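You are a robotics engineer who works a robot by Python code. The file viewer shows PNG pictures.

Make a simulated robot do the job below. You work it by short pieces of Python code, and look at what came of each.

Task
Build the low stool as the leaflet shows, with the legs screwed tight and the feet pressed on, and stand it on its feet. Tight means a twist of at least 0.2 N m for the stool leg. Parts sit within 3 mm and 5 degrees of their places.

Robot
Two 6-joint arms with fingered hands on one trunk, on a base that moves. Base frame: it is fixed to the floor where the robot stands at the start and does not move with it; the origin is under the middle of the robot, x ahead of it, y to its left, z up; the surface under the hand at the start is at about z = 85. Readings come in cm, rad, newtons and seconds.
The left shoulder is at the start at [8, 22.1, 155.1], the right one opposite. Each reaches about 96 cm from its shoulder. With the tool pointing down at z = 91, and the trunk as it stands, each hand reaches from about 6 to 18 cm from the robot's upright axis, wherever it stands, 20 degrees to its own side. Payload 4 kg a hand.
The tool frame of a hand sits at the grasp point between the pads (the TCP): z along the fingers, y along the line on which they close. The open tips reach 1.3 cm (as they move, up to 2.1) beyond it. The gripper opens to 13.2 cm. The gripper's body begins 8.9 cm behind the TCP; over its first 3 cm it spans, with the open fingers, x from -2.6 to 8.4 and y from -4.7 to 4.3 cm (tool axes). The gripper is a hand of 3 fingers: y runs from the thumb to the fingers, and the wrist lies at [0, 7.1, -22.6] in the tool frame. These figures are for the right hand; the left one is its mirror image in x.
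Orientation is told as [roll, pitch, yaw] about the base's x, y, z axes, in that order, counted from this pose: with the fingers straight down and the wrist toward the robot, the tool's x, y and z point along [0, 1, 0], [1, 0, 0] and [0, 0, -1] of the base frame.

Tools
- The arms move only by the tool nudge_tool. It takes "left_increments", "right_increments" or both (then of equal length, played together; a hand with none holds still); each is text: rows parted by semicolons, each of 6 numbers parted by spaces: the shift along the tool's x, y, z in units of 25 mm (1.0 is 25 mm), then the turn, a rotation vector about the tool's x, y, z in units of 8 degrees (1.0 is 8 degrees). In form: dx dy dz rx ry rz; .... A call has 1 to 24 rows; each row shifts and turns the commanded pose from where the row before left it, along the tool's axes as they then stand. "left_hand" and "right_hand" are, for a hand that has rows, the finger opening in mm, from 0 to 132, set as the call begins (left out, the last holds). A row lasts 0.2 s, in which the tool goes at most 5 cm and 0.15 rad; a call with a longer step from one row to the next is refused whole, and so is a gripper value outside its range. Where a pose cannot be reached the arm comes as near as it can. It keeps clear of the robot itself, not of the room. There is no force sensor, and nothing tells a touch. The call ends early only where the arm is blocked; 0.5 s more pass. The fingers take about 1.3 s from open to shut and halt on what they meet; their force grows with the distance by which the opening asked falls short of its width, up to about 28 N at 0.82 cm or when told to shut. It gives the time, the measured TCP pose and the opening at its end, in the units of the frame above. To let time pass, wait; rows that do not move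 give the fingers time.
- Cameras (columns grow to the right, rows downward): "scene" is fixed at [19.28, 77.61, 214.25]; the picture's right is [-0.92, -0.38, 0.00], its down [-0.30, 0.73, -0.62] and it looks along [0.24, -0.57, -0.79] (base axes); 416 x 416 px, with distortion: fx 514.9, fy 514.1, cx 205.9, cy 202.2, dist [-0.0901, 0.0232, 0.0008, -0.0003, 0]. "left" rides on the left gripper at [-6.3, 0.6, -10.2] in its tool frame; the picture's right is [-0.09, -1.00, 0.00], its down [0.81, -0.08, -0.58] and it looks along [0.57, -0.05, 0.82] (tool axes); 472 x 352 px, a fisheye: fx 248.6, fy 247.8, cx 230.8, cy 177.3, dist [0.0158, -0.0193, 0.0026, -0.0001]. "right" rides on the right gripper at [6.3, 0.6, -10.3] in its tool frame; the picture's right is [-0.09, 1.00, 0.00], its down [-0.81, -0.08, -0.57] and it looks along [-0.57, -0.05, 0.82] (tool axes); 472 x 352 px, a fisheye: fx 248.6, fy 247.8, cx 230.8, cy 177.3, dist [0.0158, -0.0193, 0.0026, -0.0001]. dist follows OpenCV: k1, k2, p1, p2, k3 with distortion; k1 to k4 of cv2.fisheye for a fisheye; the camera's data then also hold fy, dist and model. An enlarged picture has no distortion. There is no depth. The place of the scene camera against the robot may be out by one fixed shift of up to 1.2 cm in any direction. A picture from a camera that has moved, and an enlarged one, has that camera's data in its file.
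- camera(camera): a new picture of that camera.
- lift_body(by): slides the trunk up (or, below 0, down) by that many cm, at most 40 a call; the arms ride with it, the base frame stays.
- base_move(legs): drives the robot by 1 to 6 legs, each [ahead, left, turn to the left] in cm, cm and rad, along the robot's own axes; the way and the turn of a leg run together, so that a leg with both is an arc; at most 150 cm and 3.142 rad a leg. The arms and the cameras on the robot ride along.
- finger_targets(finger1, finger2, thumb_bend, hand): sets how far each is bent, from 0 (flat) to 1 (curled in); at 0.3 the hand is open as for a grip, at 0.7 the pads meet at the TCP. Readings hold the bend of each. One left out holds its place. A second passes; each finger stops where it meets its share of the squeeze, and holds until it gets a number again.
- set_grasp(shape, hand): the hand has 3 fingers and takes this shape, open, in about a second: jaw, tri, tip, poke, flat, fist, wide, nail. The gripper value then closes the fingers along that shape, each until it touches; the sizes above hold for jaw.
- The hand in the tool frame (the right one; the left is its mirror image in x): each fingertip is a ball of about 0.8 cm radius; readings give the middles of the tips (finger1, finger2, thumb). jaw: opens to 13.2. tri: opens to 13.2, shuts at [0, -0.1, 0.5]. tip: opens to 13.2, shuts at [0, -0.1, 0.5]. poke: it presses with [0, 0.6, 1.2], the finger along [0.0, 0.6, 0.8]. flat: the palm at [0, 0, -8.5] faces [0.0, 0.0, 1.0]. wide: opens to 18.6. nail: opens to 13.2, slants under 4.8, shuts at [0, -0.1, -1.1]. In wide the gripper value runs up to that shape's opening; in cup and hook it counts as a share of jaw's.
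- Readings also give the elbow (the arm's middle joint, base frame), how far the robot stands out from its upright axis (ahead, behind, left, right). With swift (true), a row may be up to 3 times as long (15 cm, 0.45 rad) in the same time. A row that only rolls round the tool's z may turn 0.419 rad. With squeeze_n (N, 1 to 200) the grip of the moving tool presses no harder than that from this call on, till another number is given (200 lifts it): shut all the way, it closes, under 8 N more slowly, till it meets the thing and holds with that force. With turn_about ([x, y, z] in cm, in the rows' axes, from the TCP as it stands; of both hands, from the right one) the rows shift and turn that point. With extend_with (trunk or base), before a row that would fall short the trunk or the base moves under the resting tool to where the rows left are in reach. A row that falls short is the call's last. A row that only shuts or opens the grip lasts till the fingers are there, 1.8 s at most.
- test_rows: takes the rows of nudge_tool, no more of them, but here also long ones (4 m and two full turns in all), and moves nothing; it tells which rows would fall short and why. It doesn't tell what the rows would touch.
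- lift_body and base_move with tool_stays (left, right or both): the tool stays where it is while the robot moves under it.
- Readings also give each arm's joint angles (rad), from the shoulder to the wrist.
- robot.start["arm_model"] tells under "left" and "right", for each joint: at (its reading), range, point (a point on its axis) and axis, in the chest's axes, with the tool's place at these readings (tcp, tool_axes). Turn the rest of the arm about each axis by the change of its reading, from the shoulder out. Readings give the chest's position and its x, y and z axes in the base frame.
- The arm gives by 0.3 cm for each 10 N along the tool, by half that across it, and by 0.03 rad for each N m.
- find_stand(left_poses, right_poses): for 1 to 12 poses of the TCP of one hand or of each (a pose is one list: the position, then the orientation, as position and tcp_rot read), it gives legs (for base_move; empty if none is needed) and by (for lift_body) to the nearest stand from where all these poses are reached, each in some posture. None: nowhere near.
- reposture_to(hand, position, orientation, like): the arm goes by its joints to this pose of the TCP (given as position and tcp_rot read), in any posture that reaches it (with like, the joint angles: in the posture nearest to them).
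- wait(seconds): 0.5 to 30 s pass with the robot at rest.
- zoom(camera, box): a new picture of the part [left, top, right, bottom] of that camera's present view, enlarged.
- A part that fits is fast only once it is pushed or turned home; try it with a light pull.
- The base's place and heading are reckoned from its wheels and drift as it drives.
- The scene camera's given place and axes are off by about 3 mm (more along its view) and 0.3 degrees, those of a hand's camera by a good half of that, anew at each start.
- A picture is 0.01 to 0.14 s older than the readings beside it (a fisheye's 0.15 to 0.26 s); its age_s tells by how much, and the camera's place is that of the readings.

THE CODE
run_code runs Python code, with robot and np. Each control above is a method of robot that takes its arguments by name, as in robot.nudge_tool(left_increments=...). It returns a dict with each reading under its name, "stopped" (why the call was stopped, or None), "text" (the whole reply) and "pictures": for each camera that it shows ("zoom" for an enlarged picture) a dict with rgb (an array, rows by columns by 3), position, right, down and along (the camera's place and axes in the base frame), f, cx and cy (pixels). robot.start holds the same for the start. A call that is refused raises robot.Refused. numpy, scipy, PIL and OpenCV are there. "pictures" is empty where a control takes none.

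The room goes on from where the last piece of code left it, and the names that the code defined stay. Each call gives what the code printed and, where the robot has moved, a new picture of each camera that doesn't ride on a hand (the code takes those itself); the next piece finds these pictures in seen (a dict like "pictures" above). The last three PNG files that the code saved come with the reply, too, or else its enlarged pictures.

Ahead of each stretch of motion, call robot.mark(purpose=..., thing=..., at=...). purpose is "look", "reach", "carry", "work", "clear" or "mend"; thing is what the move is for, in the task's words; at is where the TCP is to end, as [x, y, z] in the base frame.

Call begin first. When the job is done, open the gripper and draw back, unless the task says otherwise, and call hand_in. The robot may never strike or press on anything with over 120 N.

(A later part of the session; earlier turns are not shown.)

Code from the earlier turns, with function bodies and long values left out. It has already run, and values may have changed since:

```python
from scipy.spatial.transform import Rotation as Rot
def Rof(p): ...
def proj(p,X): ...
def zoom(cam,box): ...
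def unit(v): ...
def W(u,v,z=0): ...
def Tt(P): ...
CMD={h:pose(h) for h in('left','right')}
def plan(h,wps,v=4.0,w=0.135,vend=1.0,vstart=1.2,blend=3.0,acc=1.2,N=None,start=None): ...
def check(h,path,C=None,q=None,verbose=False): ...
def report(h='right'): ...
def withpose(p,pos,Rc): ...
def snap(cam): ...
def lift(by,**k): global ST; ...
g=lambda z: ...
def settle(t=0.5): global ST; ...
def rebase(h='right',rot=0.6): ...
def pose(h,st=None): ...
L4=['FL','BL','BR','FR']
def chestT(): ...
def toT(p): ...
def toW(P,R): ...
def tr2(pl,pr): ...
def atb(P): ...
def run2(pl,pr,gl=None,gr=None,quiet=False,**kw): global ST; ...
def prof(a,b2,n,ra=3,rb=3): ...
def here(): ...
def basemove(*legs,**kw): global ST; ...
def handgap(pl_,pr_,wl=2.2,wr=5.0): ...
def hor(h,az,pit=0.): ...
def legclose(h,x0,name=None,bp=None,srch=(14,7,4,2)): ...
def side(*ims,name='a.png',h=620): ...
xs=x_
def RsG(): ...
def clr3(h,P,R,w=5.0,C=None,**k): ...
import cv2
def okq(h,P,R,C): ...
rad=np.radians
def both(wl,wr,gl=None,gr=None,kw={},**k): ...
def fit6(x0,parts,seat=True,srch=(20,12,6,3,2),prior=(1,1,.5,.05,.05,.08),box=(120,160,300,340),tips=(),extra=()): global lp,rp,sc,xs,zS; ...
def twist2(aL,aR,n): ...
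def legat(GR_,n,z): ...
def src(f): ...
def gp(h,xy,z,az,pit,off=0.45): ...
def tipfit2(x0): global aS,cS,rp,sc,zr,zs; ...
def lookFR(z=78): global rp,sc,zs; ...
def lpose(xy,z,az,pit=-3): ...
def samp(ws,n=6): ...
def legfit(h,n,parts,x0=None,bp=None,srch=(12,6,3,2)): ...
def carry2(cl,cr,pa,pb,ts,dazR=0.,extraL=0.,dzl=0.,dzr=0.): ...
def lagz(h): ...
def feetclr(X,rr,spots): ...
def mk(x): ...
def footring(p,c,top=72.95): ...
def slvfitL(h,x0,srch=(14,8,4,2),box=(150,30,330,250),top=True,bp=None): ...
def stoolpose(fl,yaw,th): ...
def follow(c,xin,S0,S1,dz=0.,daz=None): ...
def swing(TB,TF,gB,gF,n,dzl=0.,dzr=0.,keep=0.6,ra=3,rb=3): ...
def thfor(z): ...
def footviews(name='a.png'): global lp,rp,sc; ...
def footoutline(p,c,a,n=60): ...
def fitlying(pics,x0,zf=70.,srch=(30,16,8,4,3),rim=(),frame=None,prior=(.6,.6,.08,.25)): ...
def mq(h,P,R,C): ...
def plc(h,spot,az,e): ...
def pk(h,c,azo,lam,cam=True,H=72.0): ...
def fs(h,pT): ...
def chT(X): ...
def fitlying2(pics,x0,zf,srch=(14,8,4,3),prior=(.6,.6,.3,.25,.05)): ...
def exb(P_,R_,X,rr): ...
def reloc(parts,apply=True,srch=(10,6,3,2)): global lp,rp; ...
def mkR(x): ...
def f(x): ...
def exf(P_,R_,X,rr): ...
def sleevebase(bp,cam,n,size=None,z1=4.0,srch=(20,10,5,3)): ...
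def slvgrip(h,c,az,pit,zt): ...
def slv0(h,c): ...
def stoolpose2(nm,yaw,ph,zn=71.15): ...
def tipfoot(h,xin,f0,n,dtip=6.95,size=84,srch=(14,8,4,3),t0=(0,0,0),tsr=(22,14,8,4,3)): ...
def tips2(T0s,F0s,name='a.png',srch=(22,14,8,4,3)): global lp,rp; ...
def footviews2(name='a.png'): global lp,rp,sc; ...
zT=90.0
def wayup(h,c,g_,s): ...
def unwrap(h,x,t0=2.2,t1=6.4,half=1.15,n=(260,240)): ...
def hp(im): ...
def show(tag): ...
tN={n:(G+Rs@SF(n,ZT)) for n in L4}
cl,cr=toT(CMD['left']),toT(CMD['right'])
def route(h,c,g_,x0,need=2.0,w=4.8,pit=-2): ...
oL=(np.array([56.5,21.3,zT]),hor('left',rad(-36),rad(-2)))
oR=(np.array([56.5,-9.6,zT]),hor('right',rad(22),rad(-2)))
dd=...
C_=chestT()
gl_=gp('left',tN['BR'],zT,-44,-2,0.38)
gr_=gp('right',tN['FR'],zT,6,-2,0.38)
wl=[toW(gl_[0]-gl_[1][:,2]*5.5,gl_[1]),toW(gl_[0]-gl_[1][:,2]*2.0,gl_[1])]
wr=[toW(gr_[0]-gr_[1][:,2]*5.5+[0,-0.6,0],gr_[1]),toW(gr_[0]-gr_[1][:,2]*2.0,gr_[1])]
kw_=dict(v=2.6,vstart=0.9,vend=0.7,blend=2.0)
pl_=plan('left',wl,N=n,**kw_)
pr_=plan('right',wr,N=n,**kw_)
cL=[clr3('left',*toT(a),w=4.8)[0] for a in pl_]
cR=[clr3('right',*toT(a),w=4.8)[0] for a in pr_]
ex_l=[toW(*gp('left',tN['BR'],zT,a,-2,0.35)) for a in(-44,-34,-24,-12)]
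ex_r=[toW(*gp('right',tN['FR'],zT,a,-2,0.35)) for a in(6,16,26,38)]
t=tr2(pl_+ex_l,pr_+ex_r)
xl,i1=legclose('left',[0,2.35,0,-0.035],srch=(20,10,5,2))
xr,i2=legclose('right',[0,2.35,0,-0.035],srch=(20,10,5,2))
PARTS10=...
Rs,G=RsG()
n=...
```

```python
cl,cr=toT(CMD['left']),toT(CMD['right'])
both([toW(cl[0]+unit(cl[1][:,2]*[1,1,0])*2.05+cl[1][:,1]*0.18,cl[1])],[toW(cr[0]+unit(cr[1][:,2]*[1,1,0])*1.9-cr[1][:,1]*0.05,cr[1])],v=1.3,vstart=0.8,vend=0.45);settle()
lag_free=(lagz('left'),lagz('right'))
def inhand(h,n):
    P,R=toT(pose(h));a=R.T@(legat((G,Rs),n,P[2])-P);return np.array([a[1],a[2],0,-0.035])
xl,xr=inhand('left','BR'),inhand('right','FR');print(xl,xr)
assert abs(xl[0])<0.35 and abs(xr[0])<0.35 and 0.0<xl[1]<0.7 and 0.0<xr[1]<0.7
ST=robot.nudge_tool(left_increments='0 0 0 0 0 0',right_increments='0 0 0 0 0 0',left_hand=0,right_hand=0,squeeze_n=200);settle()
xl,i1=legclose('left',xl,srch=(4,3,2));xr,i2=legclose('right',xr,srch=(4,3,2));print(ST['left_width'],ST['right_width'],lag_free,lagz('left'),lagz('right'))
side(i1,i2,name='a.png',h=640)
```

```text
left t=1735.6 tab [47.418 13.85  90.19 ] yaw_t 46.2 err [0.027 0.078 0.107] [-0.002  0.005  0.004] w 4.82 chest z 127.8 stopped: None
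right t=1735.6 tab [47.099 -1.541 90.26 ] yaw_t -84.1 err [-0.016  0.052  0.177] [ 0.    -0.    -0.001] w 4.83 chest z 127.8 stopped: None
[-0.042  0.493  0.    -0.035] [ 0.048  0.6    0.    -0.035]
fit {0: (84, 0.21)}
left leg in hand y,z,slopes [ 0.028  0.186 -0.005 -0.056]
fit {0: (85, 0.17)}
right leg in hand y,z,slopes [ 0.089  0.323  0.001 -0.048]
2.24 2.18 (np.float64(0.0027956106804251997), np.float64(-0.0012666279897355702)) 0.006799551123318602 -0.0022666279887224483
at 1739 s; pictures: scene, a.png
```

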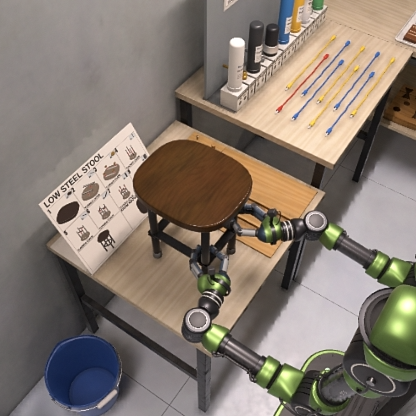

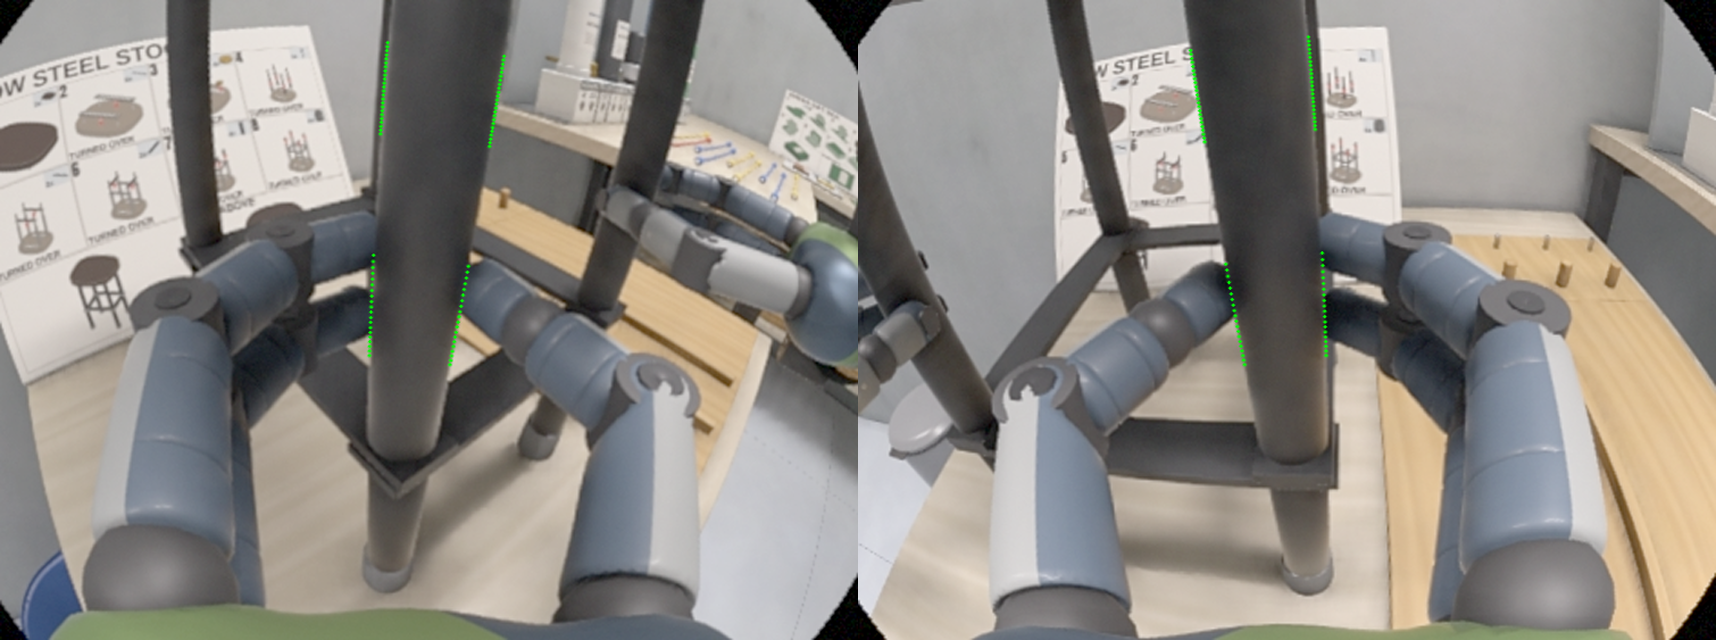

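```python
robot.mark(purpose='work',thing='stool leg',at=atb(pose('right')[0]))
b0=(lagz('left'),lagz('right'));print(b0)
twist2(0.28,0.28,5);show('1')
```

```text
(np.float64(0.006799551123318602), np.float64(-0.0022666279887224483))
left t=1740.2 tab [47.392 13.541 90.12 ] yaw_t 61.5 err [ 0.025 -0.184  0.037] [-0.     0.003 -0.01 ] w 2.24 chest z 127.84 stopped: None
right t=1740.2 tab [47.315 -1.605 90.26 ] yaw_t -68.9 err [0.202 0.082 0.177] [ 0.001 -0.003 -0.017] w 2.22 chest z 127.84 stopped: None
1 lag change L -0.0170 R -0.0150 w 2.24 2.22
  L [[-1.21, 1.82, 0.46], [1.18, 1.74, 0.65], [0.06, -1.65, 0.09]]  R [[1.13, 1.62, 0.35], [-1.18, 1.61, 0.26], [-0.04, -1.95, 0.45]]
at 1740 s; pictures: scene
```

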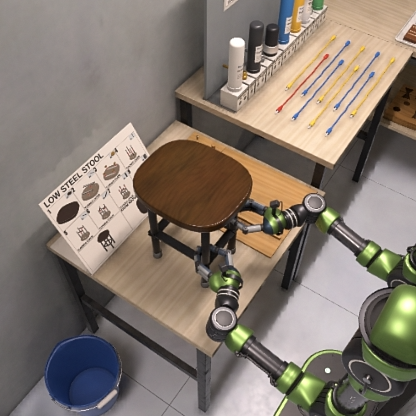

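```python
twist2(0.2,0.2,4);show('2')
b1=(lagz('left'),lagz('right'))
robot.mark(purpose='clear',thing='stool leg',at=atb(pose('right')[0]))
ST=robot.nudge_tool(left_increments='0 0 0 0 0 0',right_increments='0 0 0 0 0 0',left_hand=48.,right_hand=48.)
report('left');report('right');print('spring-back',lagz('left')-b1[0],lagz('right')-b1[1])
for h in ('left','right'):
    print(h,toT(CMD[h]),ST[h+'_joints'] if h+'_joints' in ST else '')
print([k for k in ST.keys()])
```

```text
left t=1741.7 tab [47.392 13.468 90.06 ] yaw_t 72.6 err [ 0.034 -0.221 -0.023] [ 0.002  0.002 -0.016] w 2.25 chest z 127.84 stopped: None
right t=1741.7 tab [47.211 -1.894 90.2  ] yaw_t -57.1 err [ 0.085 -0.142  0.117] [-0.001  0.004 -0.011] w 2.22 chest z 127.84 stopped: None
2 lag change L -0.0230 R -0.0090 w 2.25 2.22
  L [[-1.19, 1.85, 0.62], [1.18, 1.74, 0.65], [0.06, -1.65, 0.09]]  R [[1.13, 1.62, 0.35], [-1.18, 1.61, 0.26], [-0.04, -1.95, 0.45]]
left t=1743.0 tab [47.26  13.711 90.17 ] yaw_t 73.4 err [-0.098  0.022  0.087] [ 0.002  0.002 -0.001] w 4.87 chest z 127.98 stopped: None
right t=1743.0 tab [47.141 -1.686 90.29 ] yaw_t -56.4 err [0.015 0.067 0.207] [-0.004  0.006  0.002] w 4.74 chest z 127.98 stopped: None
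spring-back 0.014999988311631995 0.012998033128021967
left (array([47.358, 13.689, 90.083]), array([[-0.033,  0.284,  0.958],
       [ 0.01 ,  0.959, -0.284],
       [-0.999,  0.   , -0.035]])) 
right (array([47.126, -1.752, 90.083]), array([[ 0.029,  0.552,  0.833],
       [ 0.019, -0.834,  0.552],
       [ 0.999,  0.   , -0.035]])) 
['stopped', 'text', 'clock', 'left_position', 'left_tcp_rot', 'left_width', 'left_shape', 'left_bend', 'left_fingertips', 'left_joint angles', 'left_elbow', 'right_position', 'right_tcp_rot', 'right_width', 'right_shape', 'right_bend', 'right_fingertips', 'right_joint angles', 'right_elbow', "left joints allow a turn about the tool's z of", "right joints allow a turn about the tool's z of", 'trunk travel left (down, up)', 'robot x, y, heading', 'stands out', 'chest position', 'chest axes', 'pictures']
at 1743 s; pictures: scene
```

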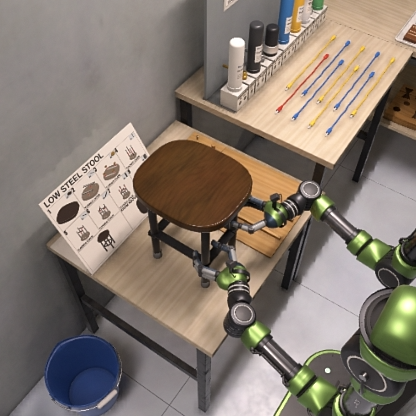

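```python
sc0=snap('scene');lp=snap('left');rp=snap('right')
Z0={}
Z0['all']=zoom('scene',(120,130,270,300))
Z0['seat']=zoom('scene',(125,135,255,240))
Z0['bl']=zoom('scene',(135,215,195,275))
Z0['br']=zoom('scene',(175,245,235,305))
side(Z0['all']['rgb'],Z0['bl']['rgb'],Z0['br']['rgb'],name='a.png',h=620)
side(g(lp),g(rp),name='b.png',h=660)
print([ (k,v['rgb'].shape) for k,v in Z0.items()])
```

```text
[('all', (416, 416, 3)), ('seat', (416, 416, 3)), ('bl', (416, 416, 3)), ('br', (416, 416, 3))]
at 1743 s; pictures: a.png, b.png
```

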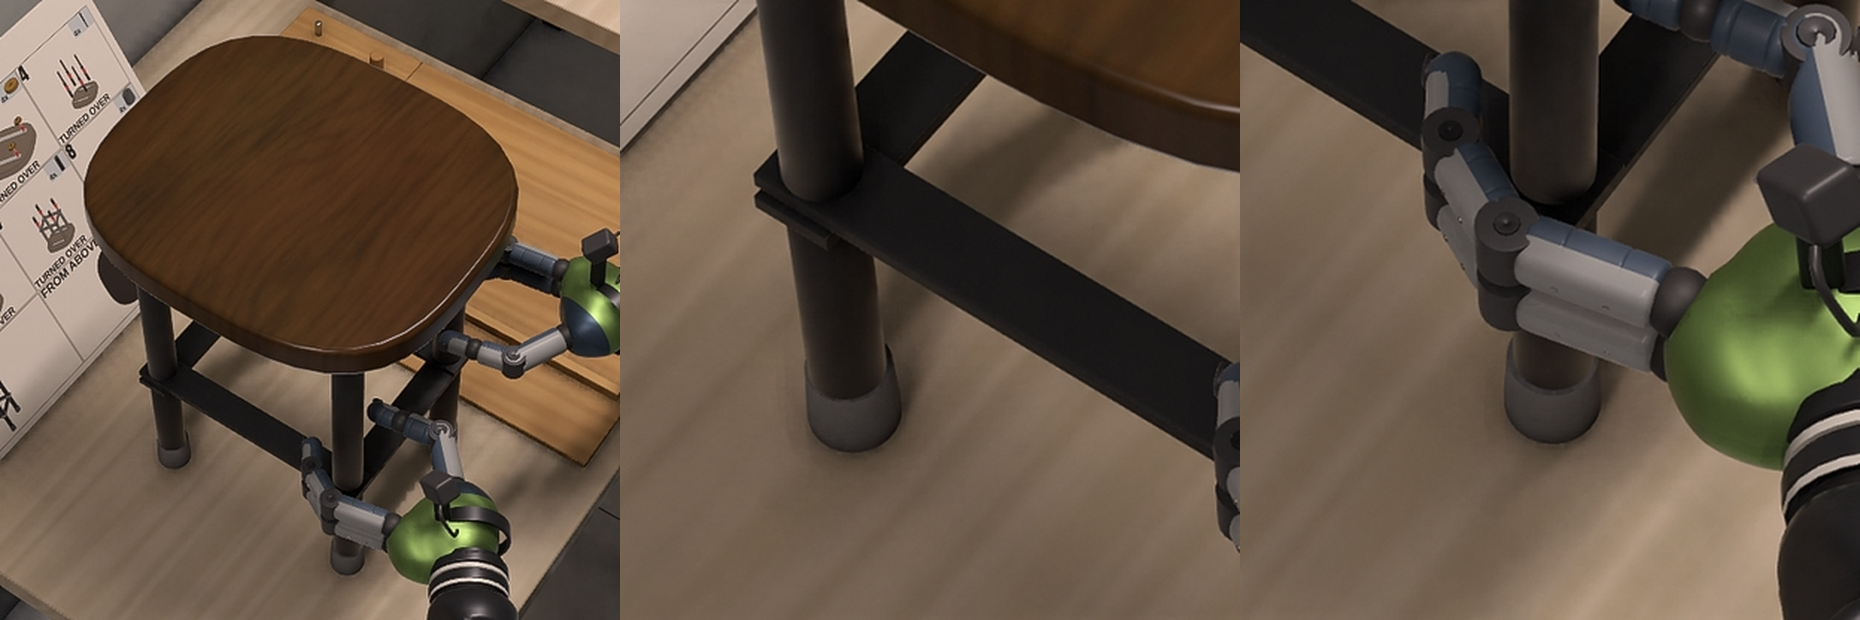

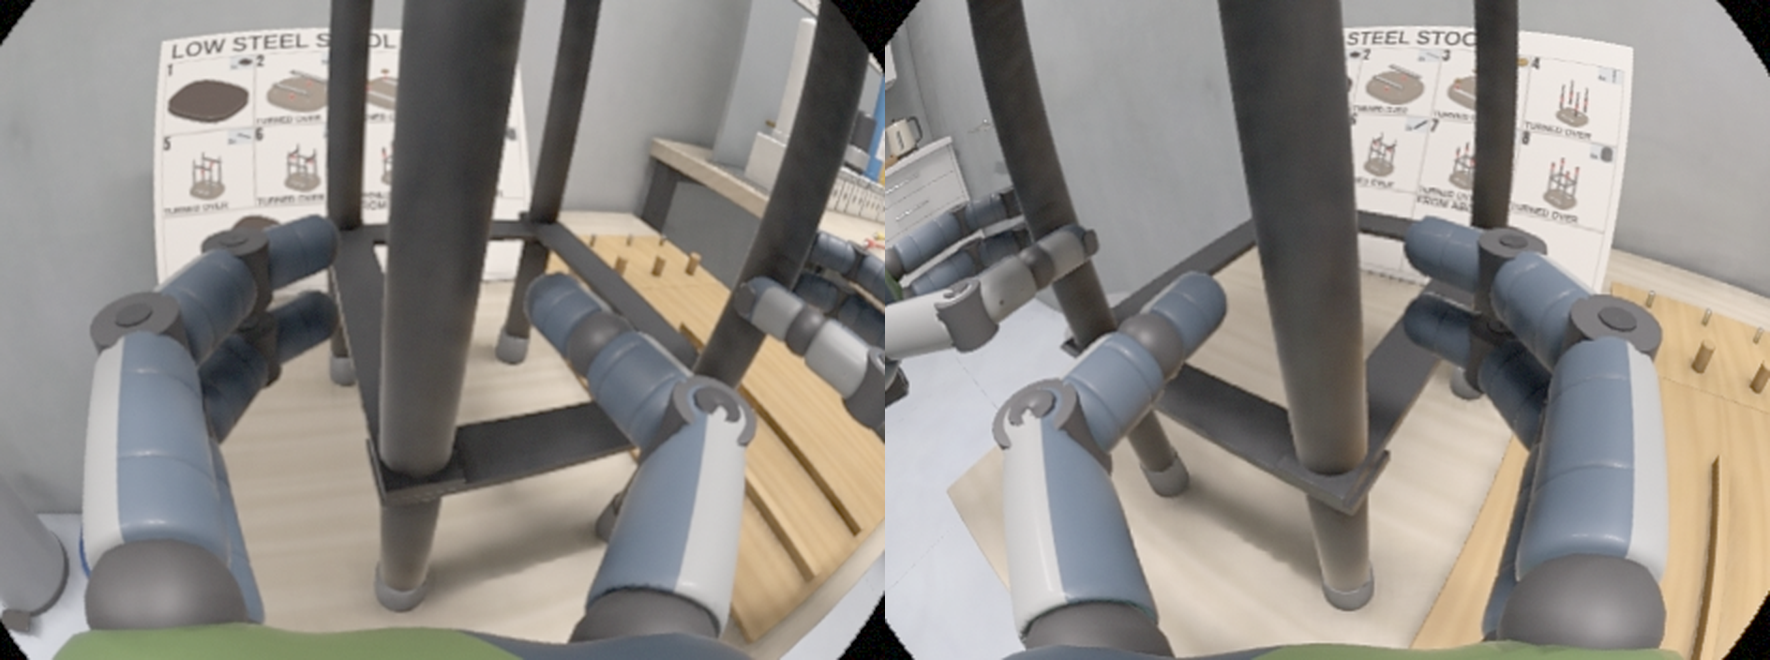

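```python
c,A=chestT();print(c,here())
for du in (0,5,10):
  for dz in (10,20,28):
    C=(c+[du,0,dz],A)
    for pit in (-50,-65,-80):
        best={}
        for h,v_ in (('left',13.4),('right',-1.6)):
            bb=[]
            for az in range(-60,61,10):
                R=hor(h,rad(az),rad(pit))
                bb.append((round(min(okq(h,np.array([u_,v_,z_]),R,C) for u_ in (47.6,66.6) for z_ in (107,111)),2),az))
            best[h]=sorted(bb)[::-1][:3]
        print(du,dz,pit,{k:[(float(a),b_) for a,b_ in v] for k,v in best.items()})
```

```text
[-12.465  11.279 127.98 ] [-12.465  11.279   0.001]
0 10 -50 {'left': [(0.5, 40), (0.5, 30), (0.45, 20)], 'right': [(0.45, -50), (0.39, -40), (0.35, -30)]}
0 10 -65 {'left': [(0.34, 40), (0.32, 30), (0.29, 50)], 'right': [(0.29, -50), (0.29, -60), (0.27, -40)]}
0 10 -80 {'left': [(0.24, 40), (0.2, 30), (0.19, 50)], 'right': [(0.2, -60), (0.18, -50), (0.15, -40)]}
0 20 -50 {'left': [(0.61, 30), (0.57, 20), (0.55, 10)], 'right': [(0.51, -40), (0.48, 0), (0.48, -30)]}
0 20 -65 {'left': [(0.58, 30), (0.54, 20), (0.48, 10)], 'right': [(0.54, -40), (0.5, -30), (0.45, -50)]}
0 20 -80 {'left': [(0.43, 30), (0.38, 20), (0.37, 40)], 'right': [(0.39, -40), (0.38, -50), (0.33, -30)]}
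0 28 -50 {'left': [(0.72, -10), (0.69, 0), (0.68, 20)], 'right': [(0.63, 0), (0.63, -40), (0.62, -30)]}
0 28 -65 {'left': [(0.75, 20), (0.68, 10), (0.63, 30)], 'right': [(0.67, -30), (0.65, -20), (0.65, -40)]}
0 28 -80 {'left': [(0.41, 40), (0.38, 30), (0.22, 50)], 'right': [(0.59, -40), (0.52, -30), (0.44, -20)]}
5 10 -50 {'left': [(0.42, 40), (0.36, 30), (0.33, 50)], 'right': [(0.36, -60), (0.31, -50), (0.25, -40)]}
5 10 -65 {'left': [(0.27, 50), (0.27, 40), (0.25, 30)], 'right': [(0.22, -50), (0.22, -60), (0.2, -40)]}
5 10 -80 {'left': [(0.16, 50), (0.16, 40), (0.13, 30)], 'right': [(0.12, -60), (0.1, -50), (0.07, -40)]}
5 20 -50 {'left': [(0.48, 30), (0.44, 20), (0.42, -10)], 'right': [(0.41, -50), (0.37, 10), (0.37, -40)]}
5 20 -65 {'left': [(0.51, 30), (0.49, 20), (0.45, 10)], 'right': [(0.42, -50), (0.4, -40), (0.39, -20)]}
5 20 -80 {'left': [(0.38, 30), (0.33, 20), (0.32, 40)], 'right': [(0.35, -50), (0.34, -40), (0.28, -30)]}
5 28 -50 {'left': [(0.59, -20), (0.57, -10), (0.55, 20)], 'right': [(0.52, 10), (0.51, -40), (0.48, -30)]}
5 28 -65 {'left': [(0.62, 20), (0.62, 10), (0.58, 30)], 'right': [(0.54, -10), (0.54, -40), (0.52, -20)]}
5 28 -80 {'left': [(0.54, 30), (0.53, 20), (0.45, 10)], 'right': [(0.55, -40), (0.49, -30), (0.41, -20)]}
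10 10 -50 {'left': [(0.3, 50), (0.3, 40), (0.23, 30)], 'right': [(0.24, -60), (0.17, -50), (0.11, -40)]}
10 10 -65 {'left': [(0.2, 50), (0.2, 40), (0.19, 30)], 'right': [(0.15, -50), (0.15, -60), (0.14, -40)]}
10 10 -80 {'left': [(0.1, 50), (0.09, 40), (0.07, 30)], 'right': [(0.04, -60), (0.03, -50), (0.01, -40)]}
10 20 -50 {'left': [(0.36, 30), (0.32, -20), (0.31, 40)], 'right': [(0.3, -50), (0.25, -40), (0.24, 10)]}
10 20 -65 {'left': [(0.37, 30), (0.36, 0), (0.35, 20)], 'right': [(0.29, -50), (0.26, -10), (0.26, -40)]}
10 20 -80 {'left': [(0.34, 30), (0.3, 20), (0.28, 40)], 'right': [(0.32, -50), (0.3, -40), (0.25, -30)]}
10 28 -50 {'left': [(0.47, 20), (0.47, -20), (0.45, 10)], 'right': [(0.41, -40), (0.37, 20), (0.37, -30)]}
10 28 -65 {'left': [(0.51, 30), (0.49, 20), (0.49, 0)], 'right': [(0.42, 0), (0.4, -10), (0.4, -40)]}
10 28 -80 {'left': [(0.51, 20), (0.49, 30), (0.44, 10)], 'right': [(0.47, -30), (0.46, -40), (0.39, -20)]}
at 1743 s; pictures: none, as the robot has not moved
```

```python
ret={}
for h in ('left','right'):
    P_,R_=toT(CMD[h]);ret[h]=(P_-R_[:,2]*9.0,R_)
    print(h,ret[h][0],[clr3(h,P_-R_[:,2]*d,R_,4.8) for d in (0,2,4,9)])
    c,A=chestT();print([clr3(h,ret[h][0]+[0,0,dz],R_,4.8,C=(c+[0,0,dz],A)) for dz in (0,5,10,13,15,17,20,22)])
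print(handgap(ret['left'],ret['right'],4.8,4.8))
for dz in (20,22,24):
  C=(c+[0,0,dz],A)
  for pit in (-75,-80,-85,-90):
    print(dz,pit,[[round(float(okq(h,np.array([u_,v_,z_]),hor(h,rad(az),rad(pit)),C)),2) for u_,z_ in ((47.6,107),(47.6,111),(65.6,107),(65.6,111))] for h,v_,az in (('left',13.4,10),('right',-1.6,-10))])
```

```text
left [38.734 16.243 90.397] [(1.0, 16.1, 0.74), (1.6, 16.7, 0.69), (3.0, 17.4, 0.64), (7.4, 18.2, 0.53)]
[(7.4, 18.2, 0.53), (7.3, 23.2, 0.53), (3.9, 28.2, 0.53), (2.1, 31.2, 0.53), (1.9, 33.2, 0.53), (1.9, 35.1, 0.53), (3.3, 38.0, 0.53), (4.7, 39.9, 0.53)]
right [39.625 -6.717 90.397] [(1.0, 13.6, 0.47), (1.6, 13.9, 0.43), (3.0, 13.6, 0.39), (7.5, 13.3, 0.27)]
[(7.5, 13.3, 0.27), (7.5, 15.1, 0.27), (4.2, 17.8, 0.27), (2.9, 19.7, 0.27), (2.8, 21.1, 0.27), (2.8, 22.6, 0.27), (3.8, 25.0, 0.27), (4.9, 26.6, 0.27)]
14.146670998548498
20 -75 [[0.45, 0.36, 0.73, 0.64], [0.32, 0.24, 0.59, 0.51]]
20 -80 [[0.4, 0.31, 0.71, 0.62], [0.27, 0.18, 0.56, 0.49]]
20 -85 [[0.35, 0.27, 0.5, 0.62], [0.22, 0.14, 0.56, 0.47]]
20 -90 [[0.31, 0.23, -0.64, 0.28], [0.17, 0.1, 0.38, 0.49]]
22 -75 [[0.5, 0.41, 0.77, 0.68], [0.37, 0.28, 0.63, 0.55]]
22 -80 [[0.44, 0.35, 0.66, 0.67], [0.31, 0.23, 0.61, 0.52]]
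22 -85 [[0.39, 0.31, 0.39, 0.58], [0.26, 0.18, 0.61, 0.51]]
22 -90 [[0.35, 0.27, -1.18, -0.16], [0.21, 0.13, 0.0, 0.49]]
24 -75 [[0.54, 0.45, 0.75, 0.73], [0.41, 0.32, 0.68, 0.59]]
24 -80 [[0.48, 0.4, 0.58, 0.71], [0.35, 0.27, 0.65, 0.56]]
24 -85 [[0.43, 0.35, -0.04, 0.5], [0.3, 0.22, 0.52, 0.56]]
24 -90 [[0.39, 0.31, -1.76, -0.64], [0.25, 0.17, -0.59, 0.38]]
at 1743 s; pictures: none, as the robot has not moved
```

```python
for h in ('left','right'):
    P_,R_=toT(CMD[h]);ret[h]=(P_-R_[:,2]*10.0,R_)
robot.mark(purpose='clear',thing='stool leg',at=atb(toW(*ret['right'])[0]))
both([toW(*ret['left'])],[toW(*ret['right'])],v=3.0)
robot.mark(purpose='reach',thing='stool seat',at=atb(W(47.6,-1.6,110)))
settle()
Z1={}
sc1=snap('scene')
Z1['bl']=zoom('scene',(135,215,195,275));Z1['br']=zoom('scene',(175,245,235,305));Z1['all']=zoom('scene',(120,130,270,300));Z1['fr']=zoom('scene',(205,205,265,265))
lp1=snap('left');rp1=snap('right')
side(Z1['all']['rgb'],Z1['fr']['rgb'],Z1['br']['rgb'],name='a.png',h=620)
side(g(lp1),g(rp1),name='b.png',h=660)
```

```text
left t=1744.5 tab [37.821 16.565 90.46 ] yaw_t 73.4 err [0.046 0.038 0.028] [ 0.002  0.002 -0.001] w 4.87 chest z 127.73 stopped: None
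right t=1744.5 tab [38.765 -7.275 90.52 ] yaw_t -56.4 err [-0.027 -0.006  0.088] [-0.004  0.006  0.002] w 4.77 chest z 127.73 stopped: None
at 1745 s; pictures: scene, a.png, b.png
```

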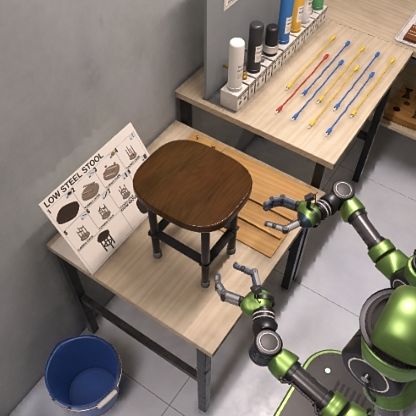

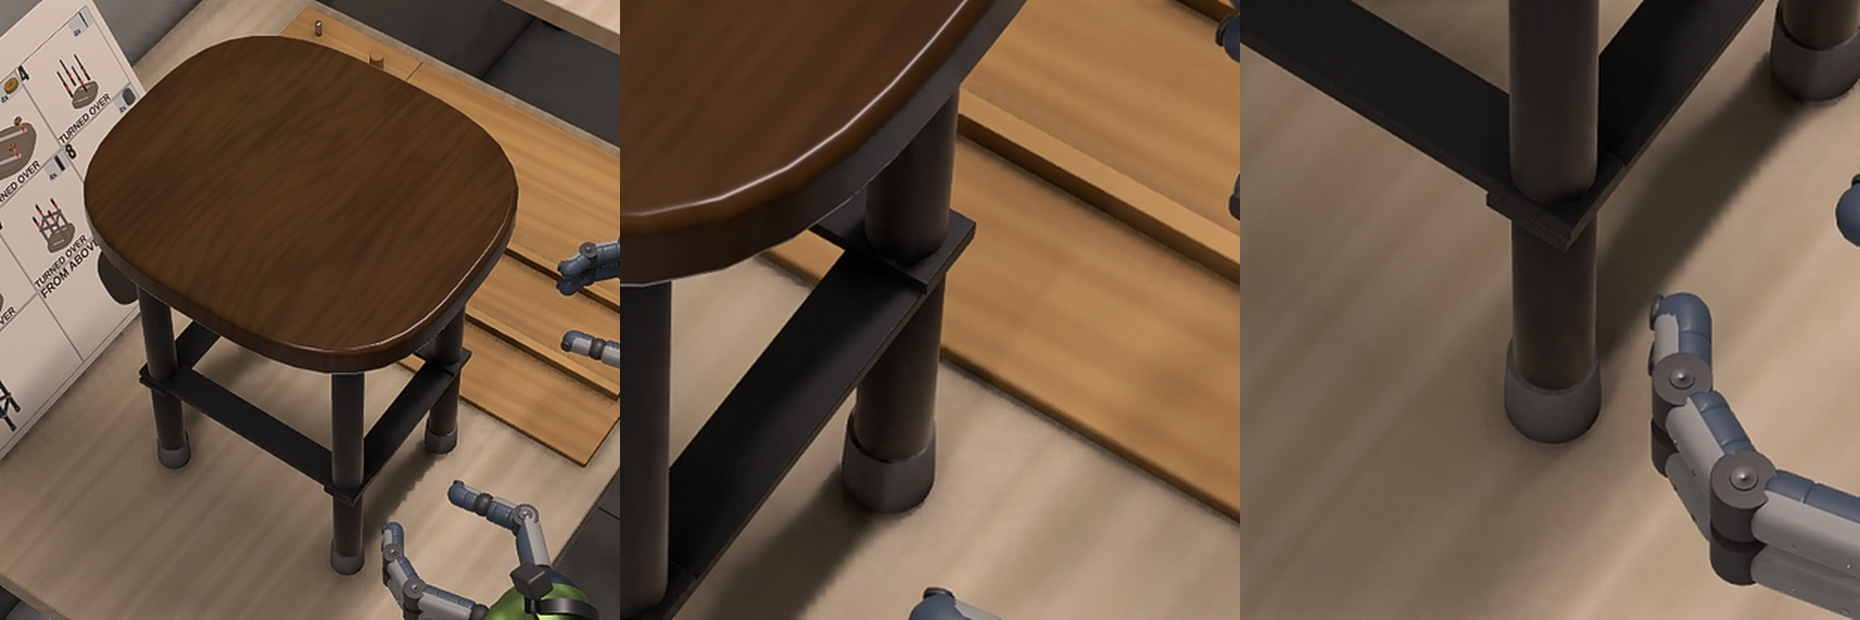

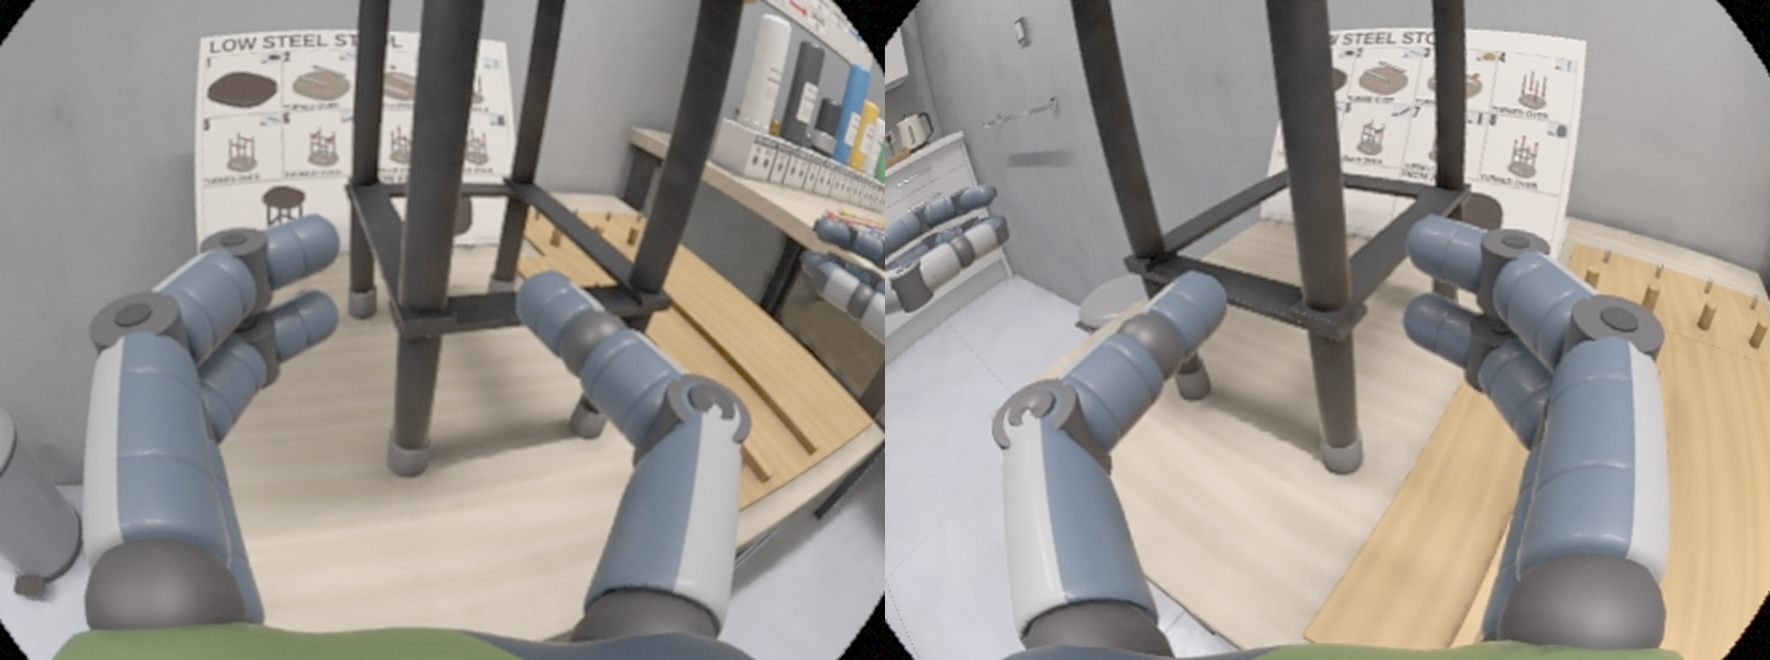

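```python
lift(22)
RP={'left':hor('left',rad(10),rad(-80)),'right':hor('right',rad(-10),rad(-80))}
VV={'left':13.42,'right':-1.6}
tg={h:(np.array([48.0,VV[h],110.0]),RP[h]) for h in RP}
mid={h:(np.array([47.0,VV[h],112.6]),hor(h,rad(7 if h=='left' else -5),rad(-68))) for h in RP}
pl_=plan('left',[toW(*mid['left']),toW(*tg['left'])]);pr_=plan('right',[toW(*mid['right']),toW(*tg['right'])]);n=max(len(pl_),len(pr_))
pl_=plan('left',[toW(*mid['left']),toW(*tg['left'])],N=n);pr_=plan('right',[toW(*mid['right']),toW(*tg['right'])],N=n)
print(n,check('left',pl_),check('right',pr_),tr2(pl_,pr_))
for a,b_ in zip(pl_,pr_): print(clr3('left',*toT(a),1.0),clr3('right',*toT(b_),1.0),round(handgap(toT(a),toT(b_),4.8,4.8),1))
```

```text
right t=1748.5 tab [ 38.79   -7.216 112.52 ] yaw_t -56.4 err [-0.002  0.053  0.088] [-0.004  0.006  0.002] w 4.77 chest z 149.74 stopped: None
14 (0.367, 0.27, array([-0.281,  0.42 ,  0.   ,  1.715,  0.547, -1.636,  2.141])) (0.246, 0.19, array([-0.059,  0.375,  0.   ,  1.785,  0.651, -1.761,  2.002])) every row is in reach
left fingertips at the last pose, as now bent (base frame): [[52.4, 0.9, 109.7], [50.1, 1.1, 109.3], [50.6, -5.4, 109.6]]
right fingertips at the last pose, as now bent (base frame): [[46.4, -20.0, 109.8], [44.3, -18.8, 109.4], [48.2, -13.6, 109.6]]
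(4.7, 40.3, 0.48) (5.0, 27.6, 0.28) 14.5
(4.3, 40.3, 0.44) (4.6, 29.5, 0.34) 13.6
(3.9, 40.3, 0.41) (4.1, 32.1, 0.4) 12.5
(3.5, 40.3, 0.38) (3.6, 34.7, 0.46) 11.4
(3.2, 40.3, 0.37) (3.3, 37.3, 0.45) 10.3
(3.1, 40.3, 0.37) (3.1, 38.3, 0.42) 9.1
(3.2, 40.4, 0.39) (3.0, 38.4, 0.41) 7.8
(3.2, 40.5, 0.43) (3.1, 38.5, 0.42) 6.5
(3.3, 40.6, 0.49) (3.2, 38.6, 0.41) 5.3
(3.5, 40.7, 0.51) (3.4, 38.8, 0.35) 4.1
(3.3, 40.6, 0.43) (3.3, 38.8, 0.3) 3.1
(2.6, 39.8, 0.4) (2.6, 38.0, 0.26) 2.8
(1.7, 38.9, 0.38) (1.7, 37.2, 0.25) 2.9
(1.2, 38.4, 0.37) (1.2, 36.7, 0.25) 2.9
at 1748 s; pictures: scene
```

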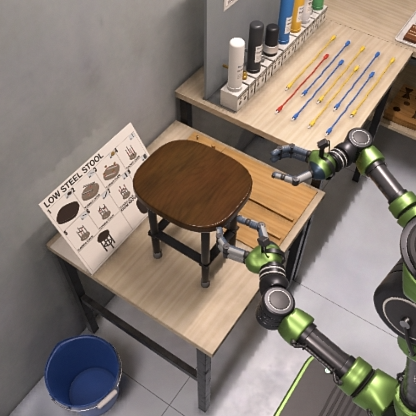

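```python
robot.mark(purpose='reach',thing='stool seat',at=atb(toW(*tg['right'])[0]))
run2(pl_,pr_,gl=0,gr=0)
def tipz(h):
    P_,R_=toT(pose(h));return (P_+np.array(ST[h+'_fingertips'])@R_.T)[:,2]-0.8
def st2(tag=''):
    for h in ('left','right'):
        P_,R_=toT(pose(h));Pc,Rc=toT(CMD[h])
        print(tag,h,'cmd z %.2f meas z %.2f'%(Pc[2],P_[2]),'err',(P_-Pc).round(2),Tt(Rot.from_matrix(pose(h)[1]@CMD[h][1].T).as_rotvec()).round(3),'tips low',tipz(h).round(2),ST[h+'_fingertips'],ST[h+'_bend'],'chest',ST['chest position'][2])
st2()
Z2={};Z2['bl']=zoom('scene',(135,215,195,275));Z2['br']=zoom('scene',(175,245,235,305));Z2['all']=zoom('scene',(120,100,300,300));Z2['fr']=zoom('scene',(205,205,265,265))
side(Z2['all']['rgb'],Z2['bl']['rgb'],Z2['br']['rgb'],name='a.png',h=600)
```

```text
left t=1751.8 tab [ 48.013  13.479 110.08 ] yaw_t 100.0 err [0.013 0.059 0.08 ] [-0.005  0.003  0.   ] w 0.02 chest z 149.63 stopped: None
right t=1751.8 tab [ 48.01   -1.489 110.1  ] yaw_t -100.0 err [0.01  0.111 0.1  ] [ 0.003  0.003 -0.   ] w 0.01 chest z 149.63 stopped: None
 left cmd z 110.00 meas z 110.08 err [0.01 0.06 0.08] [-0.005  0.003  0.   ] tips low [109.2  108.71 109.3 ] [[-1.19, 0.14, 0.29], [1.24, 0.1, 0.36], [0.02, 0.14, -0.02]] [0.73, 0.73, 0.73] chest 149.63
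 right cmd z 110.00 meas z 110.10 err [0.01 0.11 0.1 ] [ 0.003  0.003 -0.   ] tips low [109.22 108.8  109.35] [[1.29, 0.05, 0.3], [-1.18, -0.01, 0.3], [0.07, 0.05, -0.04]] [0.73, 0.73, 0.74] chest 149.63
at 1752 s; pictures: scene, a.png
```

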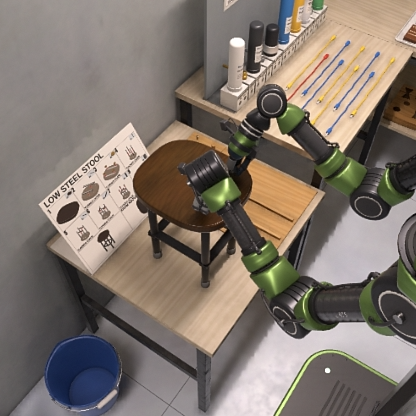

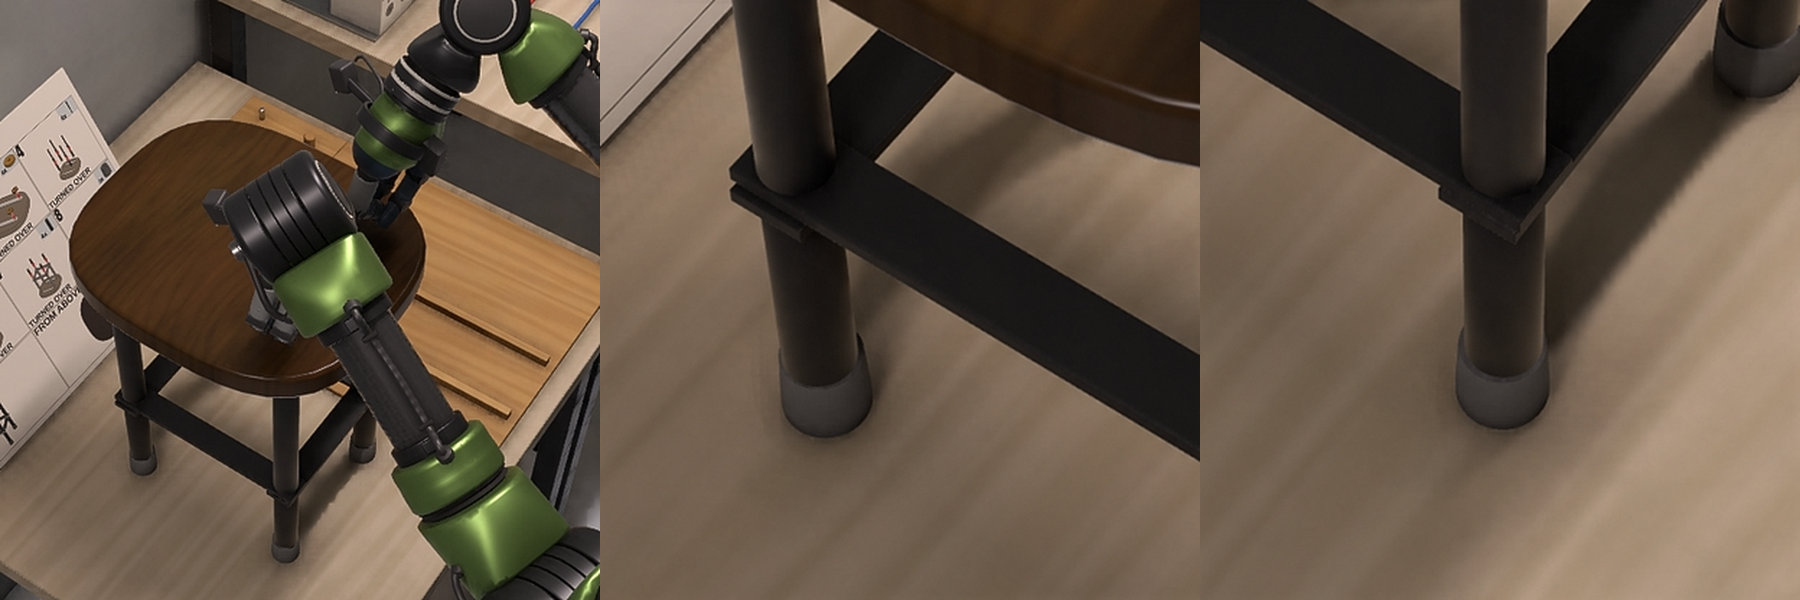

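```python
def pressto(zl,zr,n=4):
    out=[]
    for h,z_ in(('left',zl),('right',zr)):
        P_,R_=toT(CMD[h]);out.append([toW(np.r_[P_[:2],P_[2]+t],R_) for t in prof(0,z_-P_[2],n,1,2)] if n>2 else [toW(np.r_[P_[:2],P_[2]+(z_-P_[2])*(k+1)/n],R_) for k in range(n)])
    run2(*out,quiet=True);st2()
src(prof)
robot.mark(purpose='work',thing='feet (pressed on through the seat)',at=atb(W(48,-1.6,107.4)))
pressto(107.8,107.8,4)
```

```text
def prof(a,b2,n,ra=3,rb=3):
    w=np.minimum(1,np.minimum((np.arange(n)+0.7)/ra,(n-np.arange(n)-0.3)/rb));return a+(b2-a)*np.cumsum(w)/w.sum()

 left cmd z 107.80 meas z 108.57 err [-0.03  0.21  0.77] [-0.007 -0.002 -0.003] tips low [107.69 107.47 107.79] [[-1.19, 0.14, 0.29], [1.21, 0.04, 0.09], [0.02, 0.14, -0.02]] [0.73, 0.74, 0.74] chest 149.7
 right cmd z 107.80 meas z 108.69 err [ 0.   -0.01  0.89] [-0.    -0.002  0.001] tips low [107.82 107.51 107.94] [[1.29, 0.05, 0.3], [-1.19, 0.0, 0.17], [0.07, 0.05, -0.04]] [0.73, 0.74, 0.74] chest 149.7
at 1753 s; pictures: scene
```

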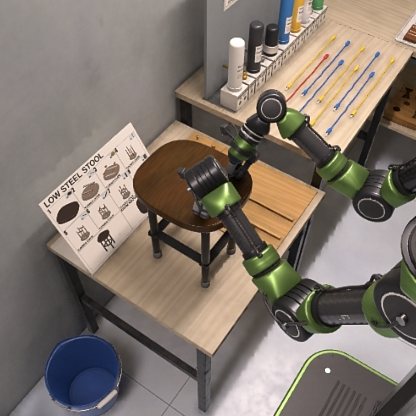

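```python
BX={'bl':(135,215,195,275),'br':(175,245,235,305),'fr':(205,205,265,265),'far':(125,135,195,205)}
def zs(): return {k:zoom('scene',v) for k,v in BX.items()}
def shift(a,b_,roi):
    x0,y0,x1,y1=roi
    f=lambda p:cv2.GaussianBlur(np.log(p['rgb'].astype(np.float32).mean(2)+15),(0,0),1.2)
    A_,B_=f(a),f(b_);M=np.array([[1,0,x0],[0,1,y0]],np.float32)
    cc,M=cv2.findTransformECC(A_[y0:y1,x0:x1].copy(),B_,M,cv2.MOTION_TRANSLATION,(cv2.TERM_CRITERIA_EPS|cv2.TERM_CRITERIA_COUNT,200,1e-6),None,1)
    return np.round([M[0,2]-x0,M[1,2]-y0],2).tolist(),round(cc,3)
ROI={'BLbar':('bl',(80,95,150,175)),'BLfoot':('bl',(115,270,200,315)),'BLseat':('bl',(300,30,410,125)),'BRbar':('br',(155,115,240,180)),'BRfoot':('br',(165,265,255,310)),'FRfoot':('br',(345,35,416,80))}
def cmpz(Za,Zb):
    for k,(c_,roi) in ROI.items():
        try: print(k,shift(Za[c_],Zb[c_],roi))
        except Exception as e: print(k,'fail')
Z3=zs();cmpz(Z2,Z3)
p=withpose(Z3['br'],sc1['position'],Rof(sc1));print('px per cm down',proj(p,W(47.6,13.4,82))-proj(p,W(47.6,13.4,83)))
side(Z2['br']['rgb'],Z3['br']['rgb'],name='a.png',h=830)
```

```text
BLbar ([0.20000000298023224, 0.07999999821186066], 1.0)
BLfoot ([0.10999999940395355, 0.019999999552965164], 1.0)
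BLseat ([-0.1599999964237213, 0.4300000071525574], 0.999)
BRbar ([0.14000000059604645, 0.20999999344348907], 0.999)
BRfoot ([0.03999999910593033, 0.15000000596046448], 1.0)
FRfoot ([0.07000000029802322, 0.15000000596046448], 0.991)
px per cm down [ 0.008 12.109]
at 1753 s; pictures: a.png
```

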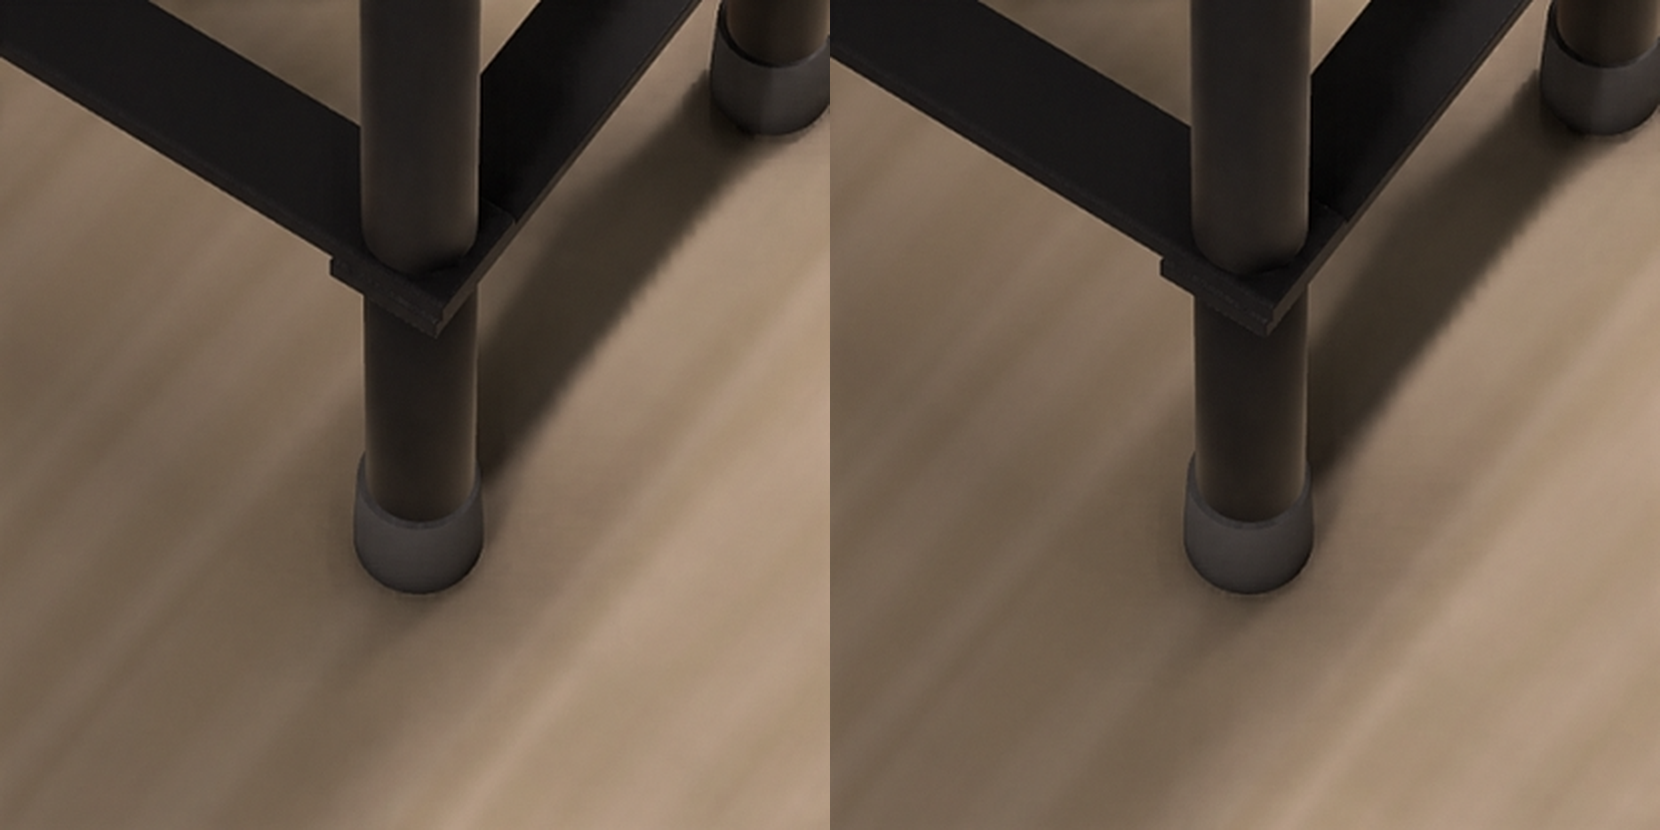

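```python
Z3['all']=zoom('scene',(120,100,300,300))
BX['near']=(165,185,225,245);Z3['near']=zoom('scene',BX['near'])
side(Z2['all']['rgb'],Z3['all']['rgb'],name='a.png',h=830)
side(Z2['fr']['rgb'],Z3['fr']['rgb'],Z3['near']['rgb'],name='b.png',h=620)
print(Z2['all']['rgb'].shape)
for roi in ((45,150,75,215),(100,235,150,270),(165,255,215,280),(130,80,190,100),(280,150,300,215)):
    print(roi,shift(Z2['all'],Z3['all'],roi))
```

```text
(416, 416, 3)
(45, 150, 75, 215) ([0.10999999940395355, 0.07999999821186066], 1.0)
(100, 235, 150, 270) ([0.009999999776482582, 0.07000000029802322], 1.0)
(165, 255, 215, 280) ([0.25, 0.28999999165534973], 0.995)
(130, 80, 190, 100) ([0.03999999910593033, 0.09000000357627869], 1.0)
(280, 150, 300, 215) ([0.09000000357627869, 0.0], 0.996)
at 1753 s; pictures: a.png, b.png
```

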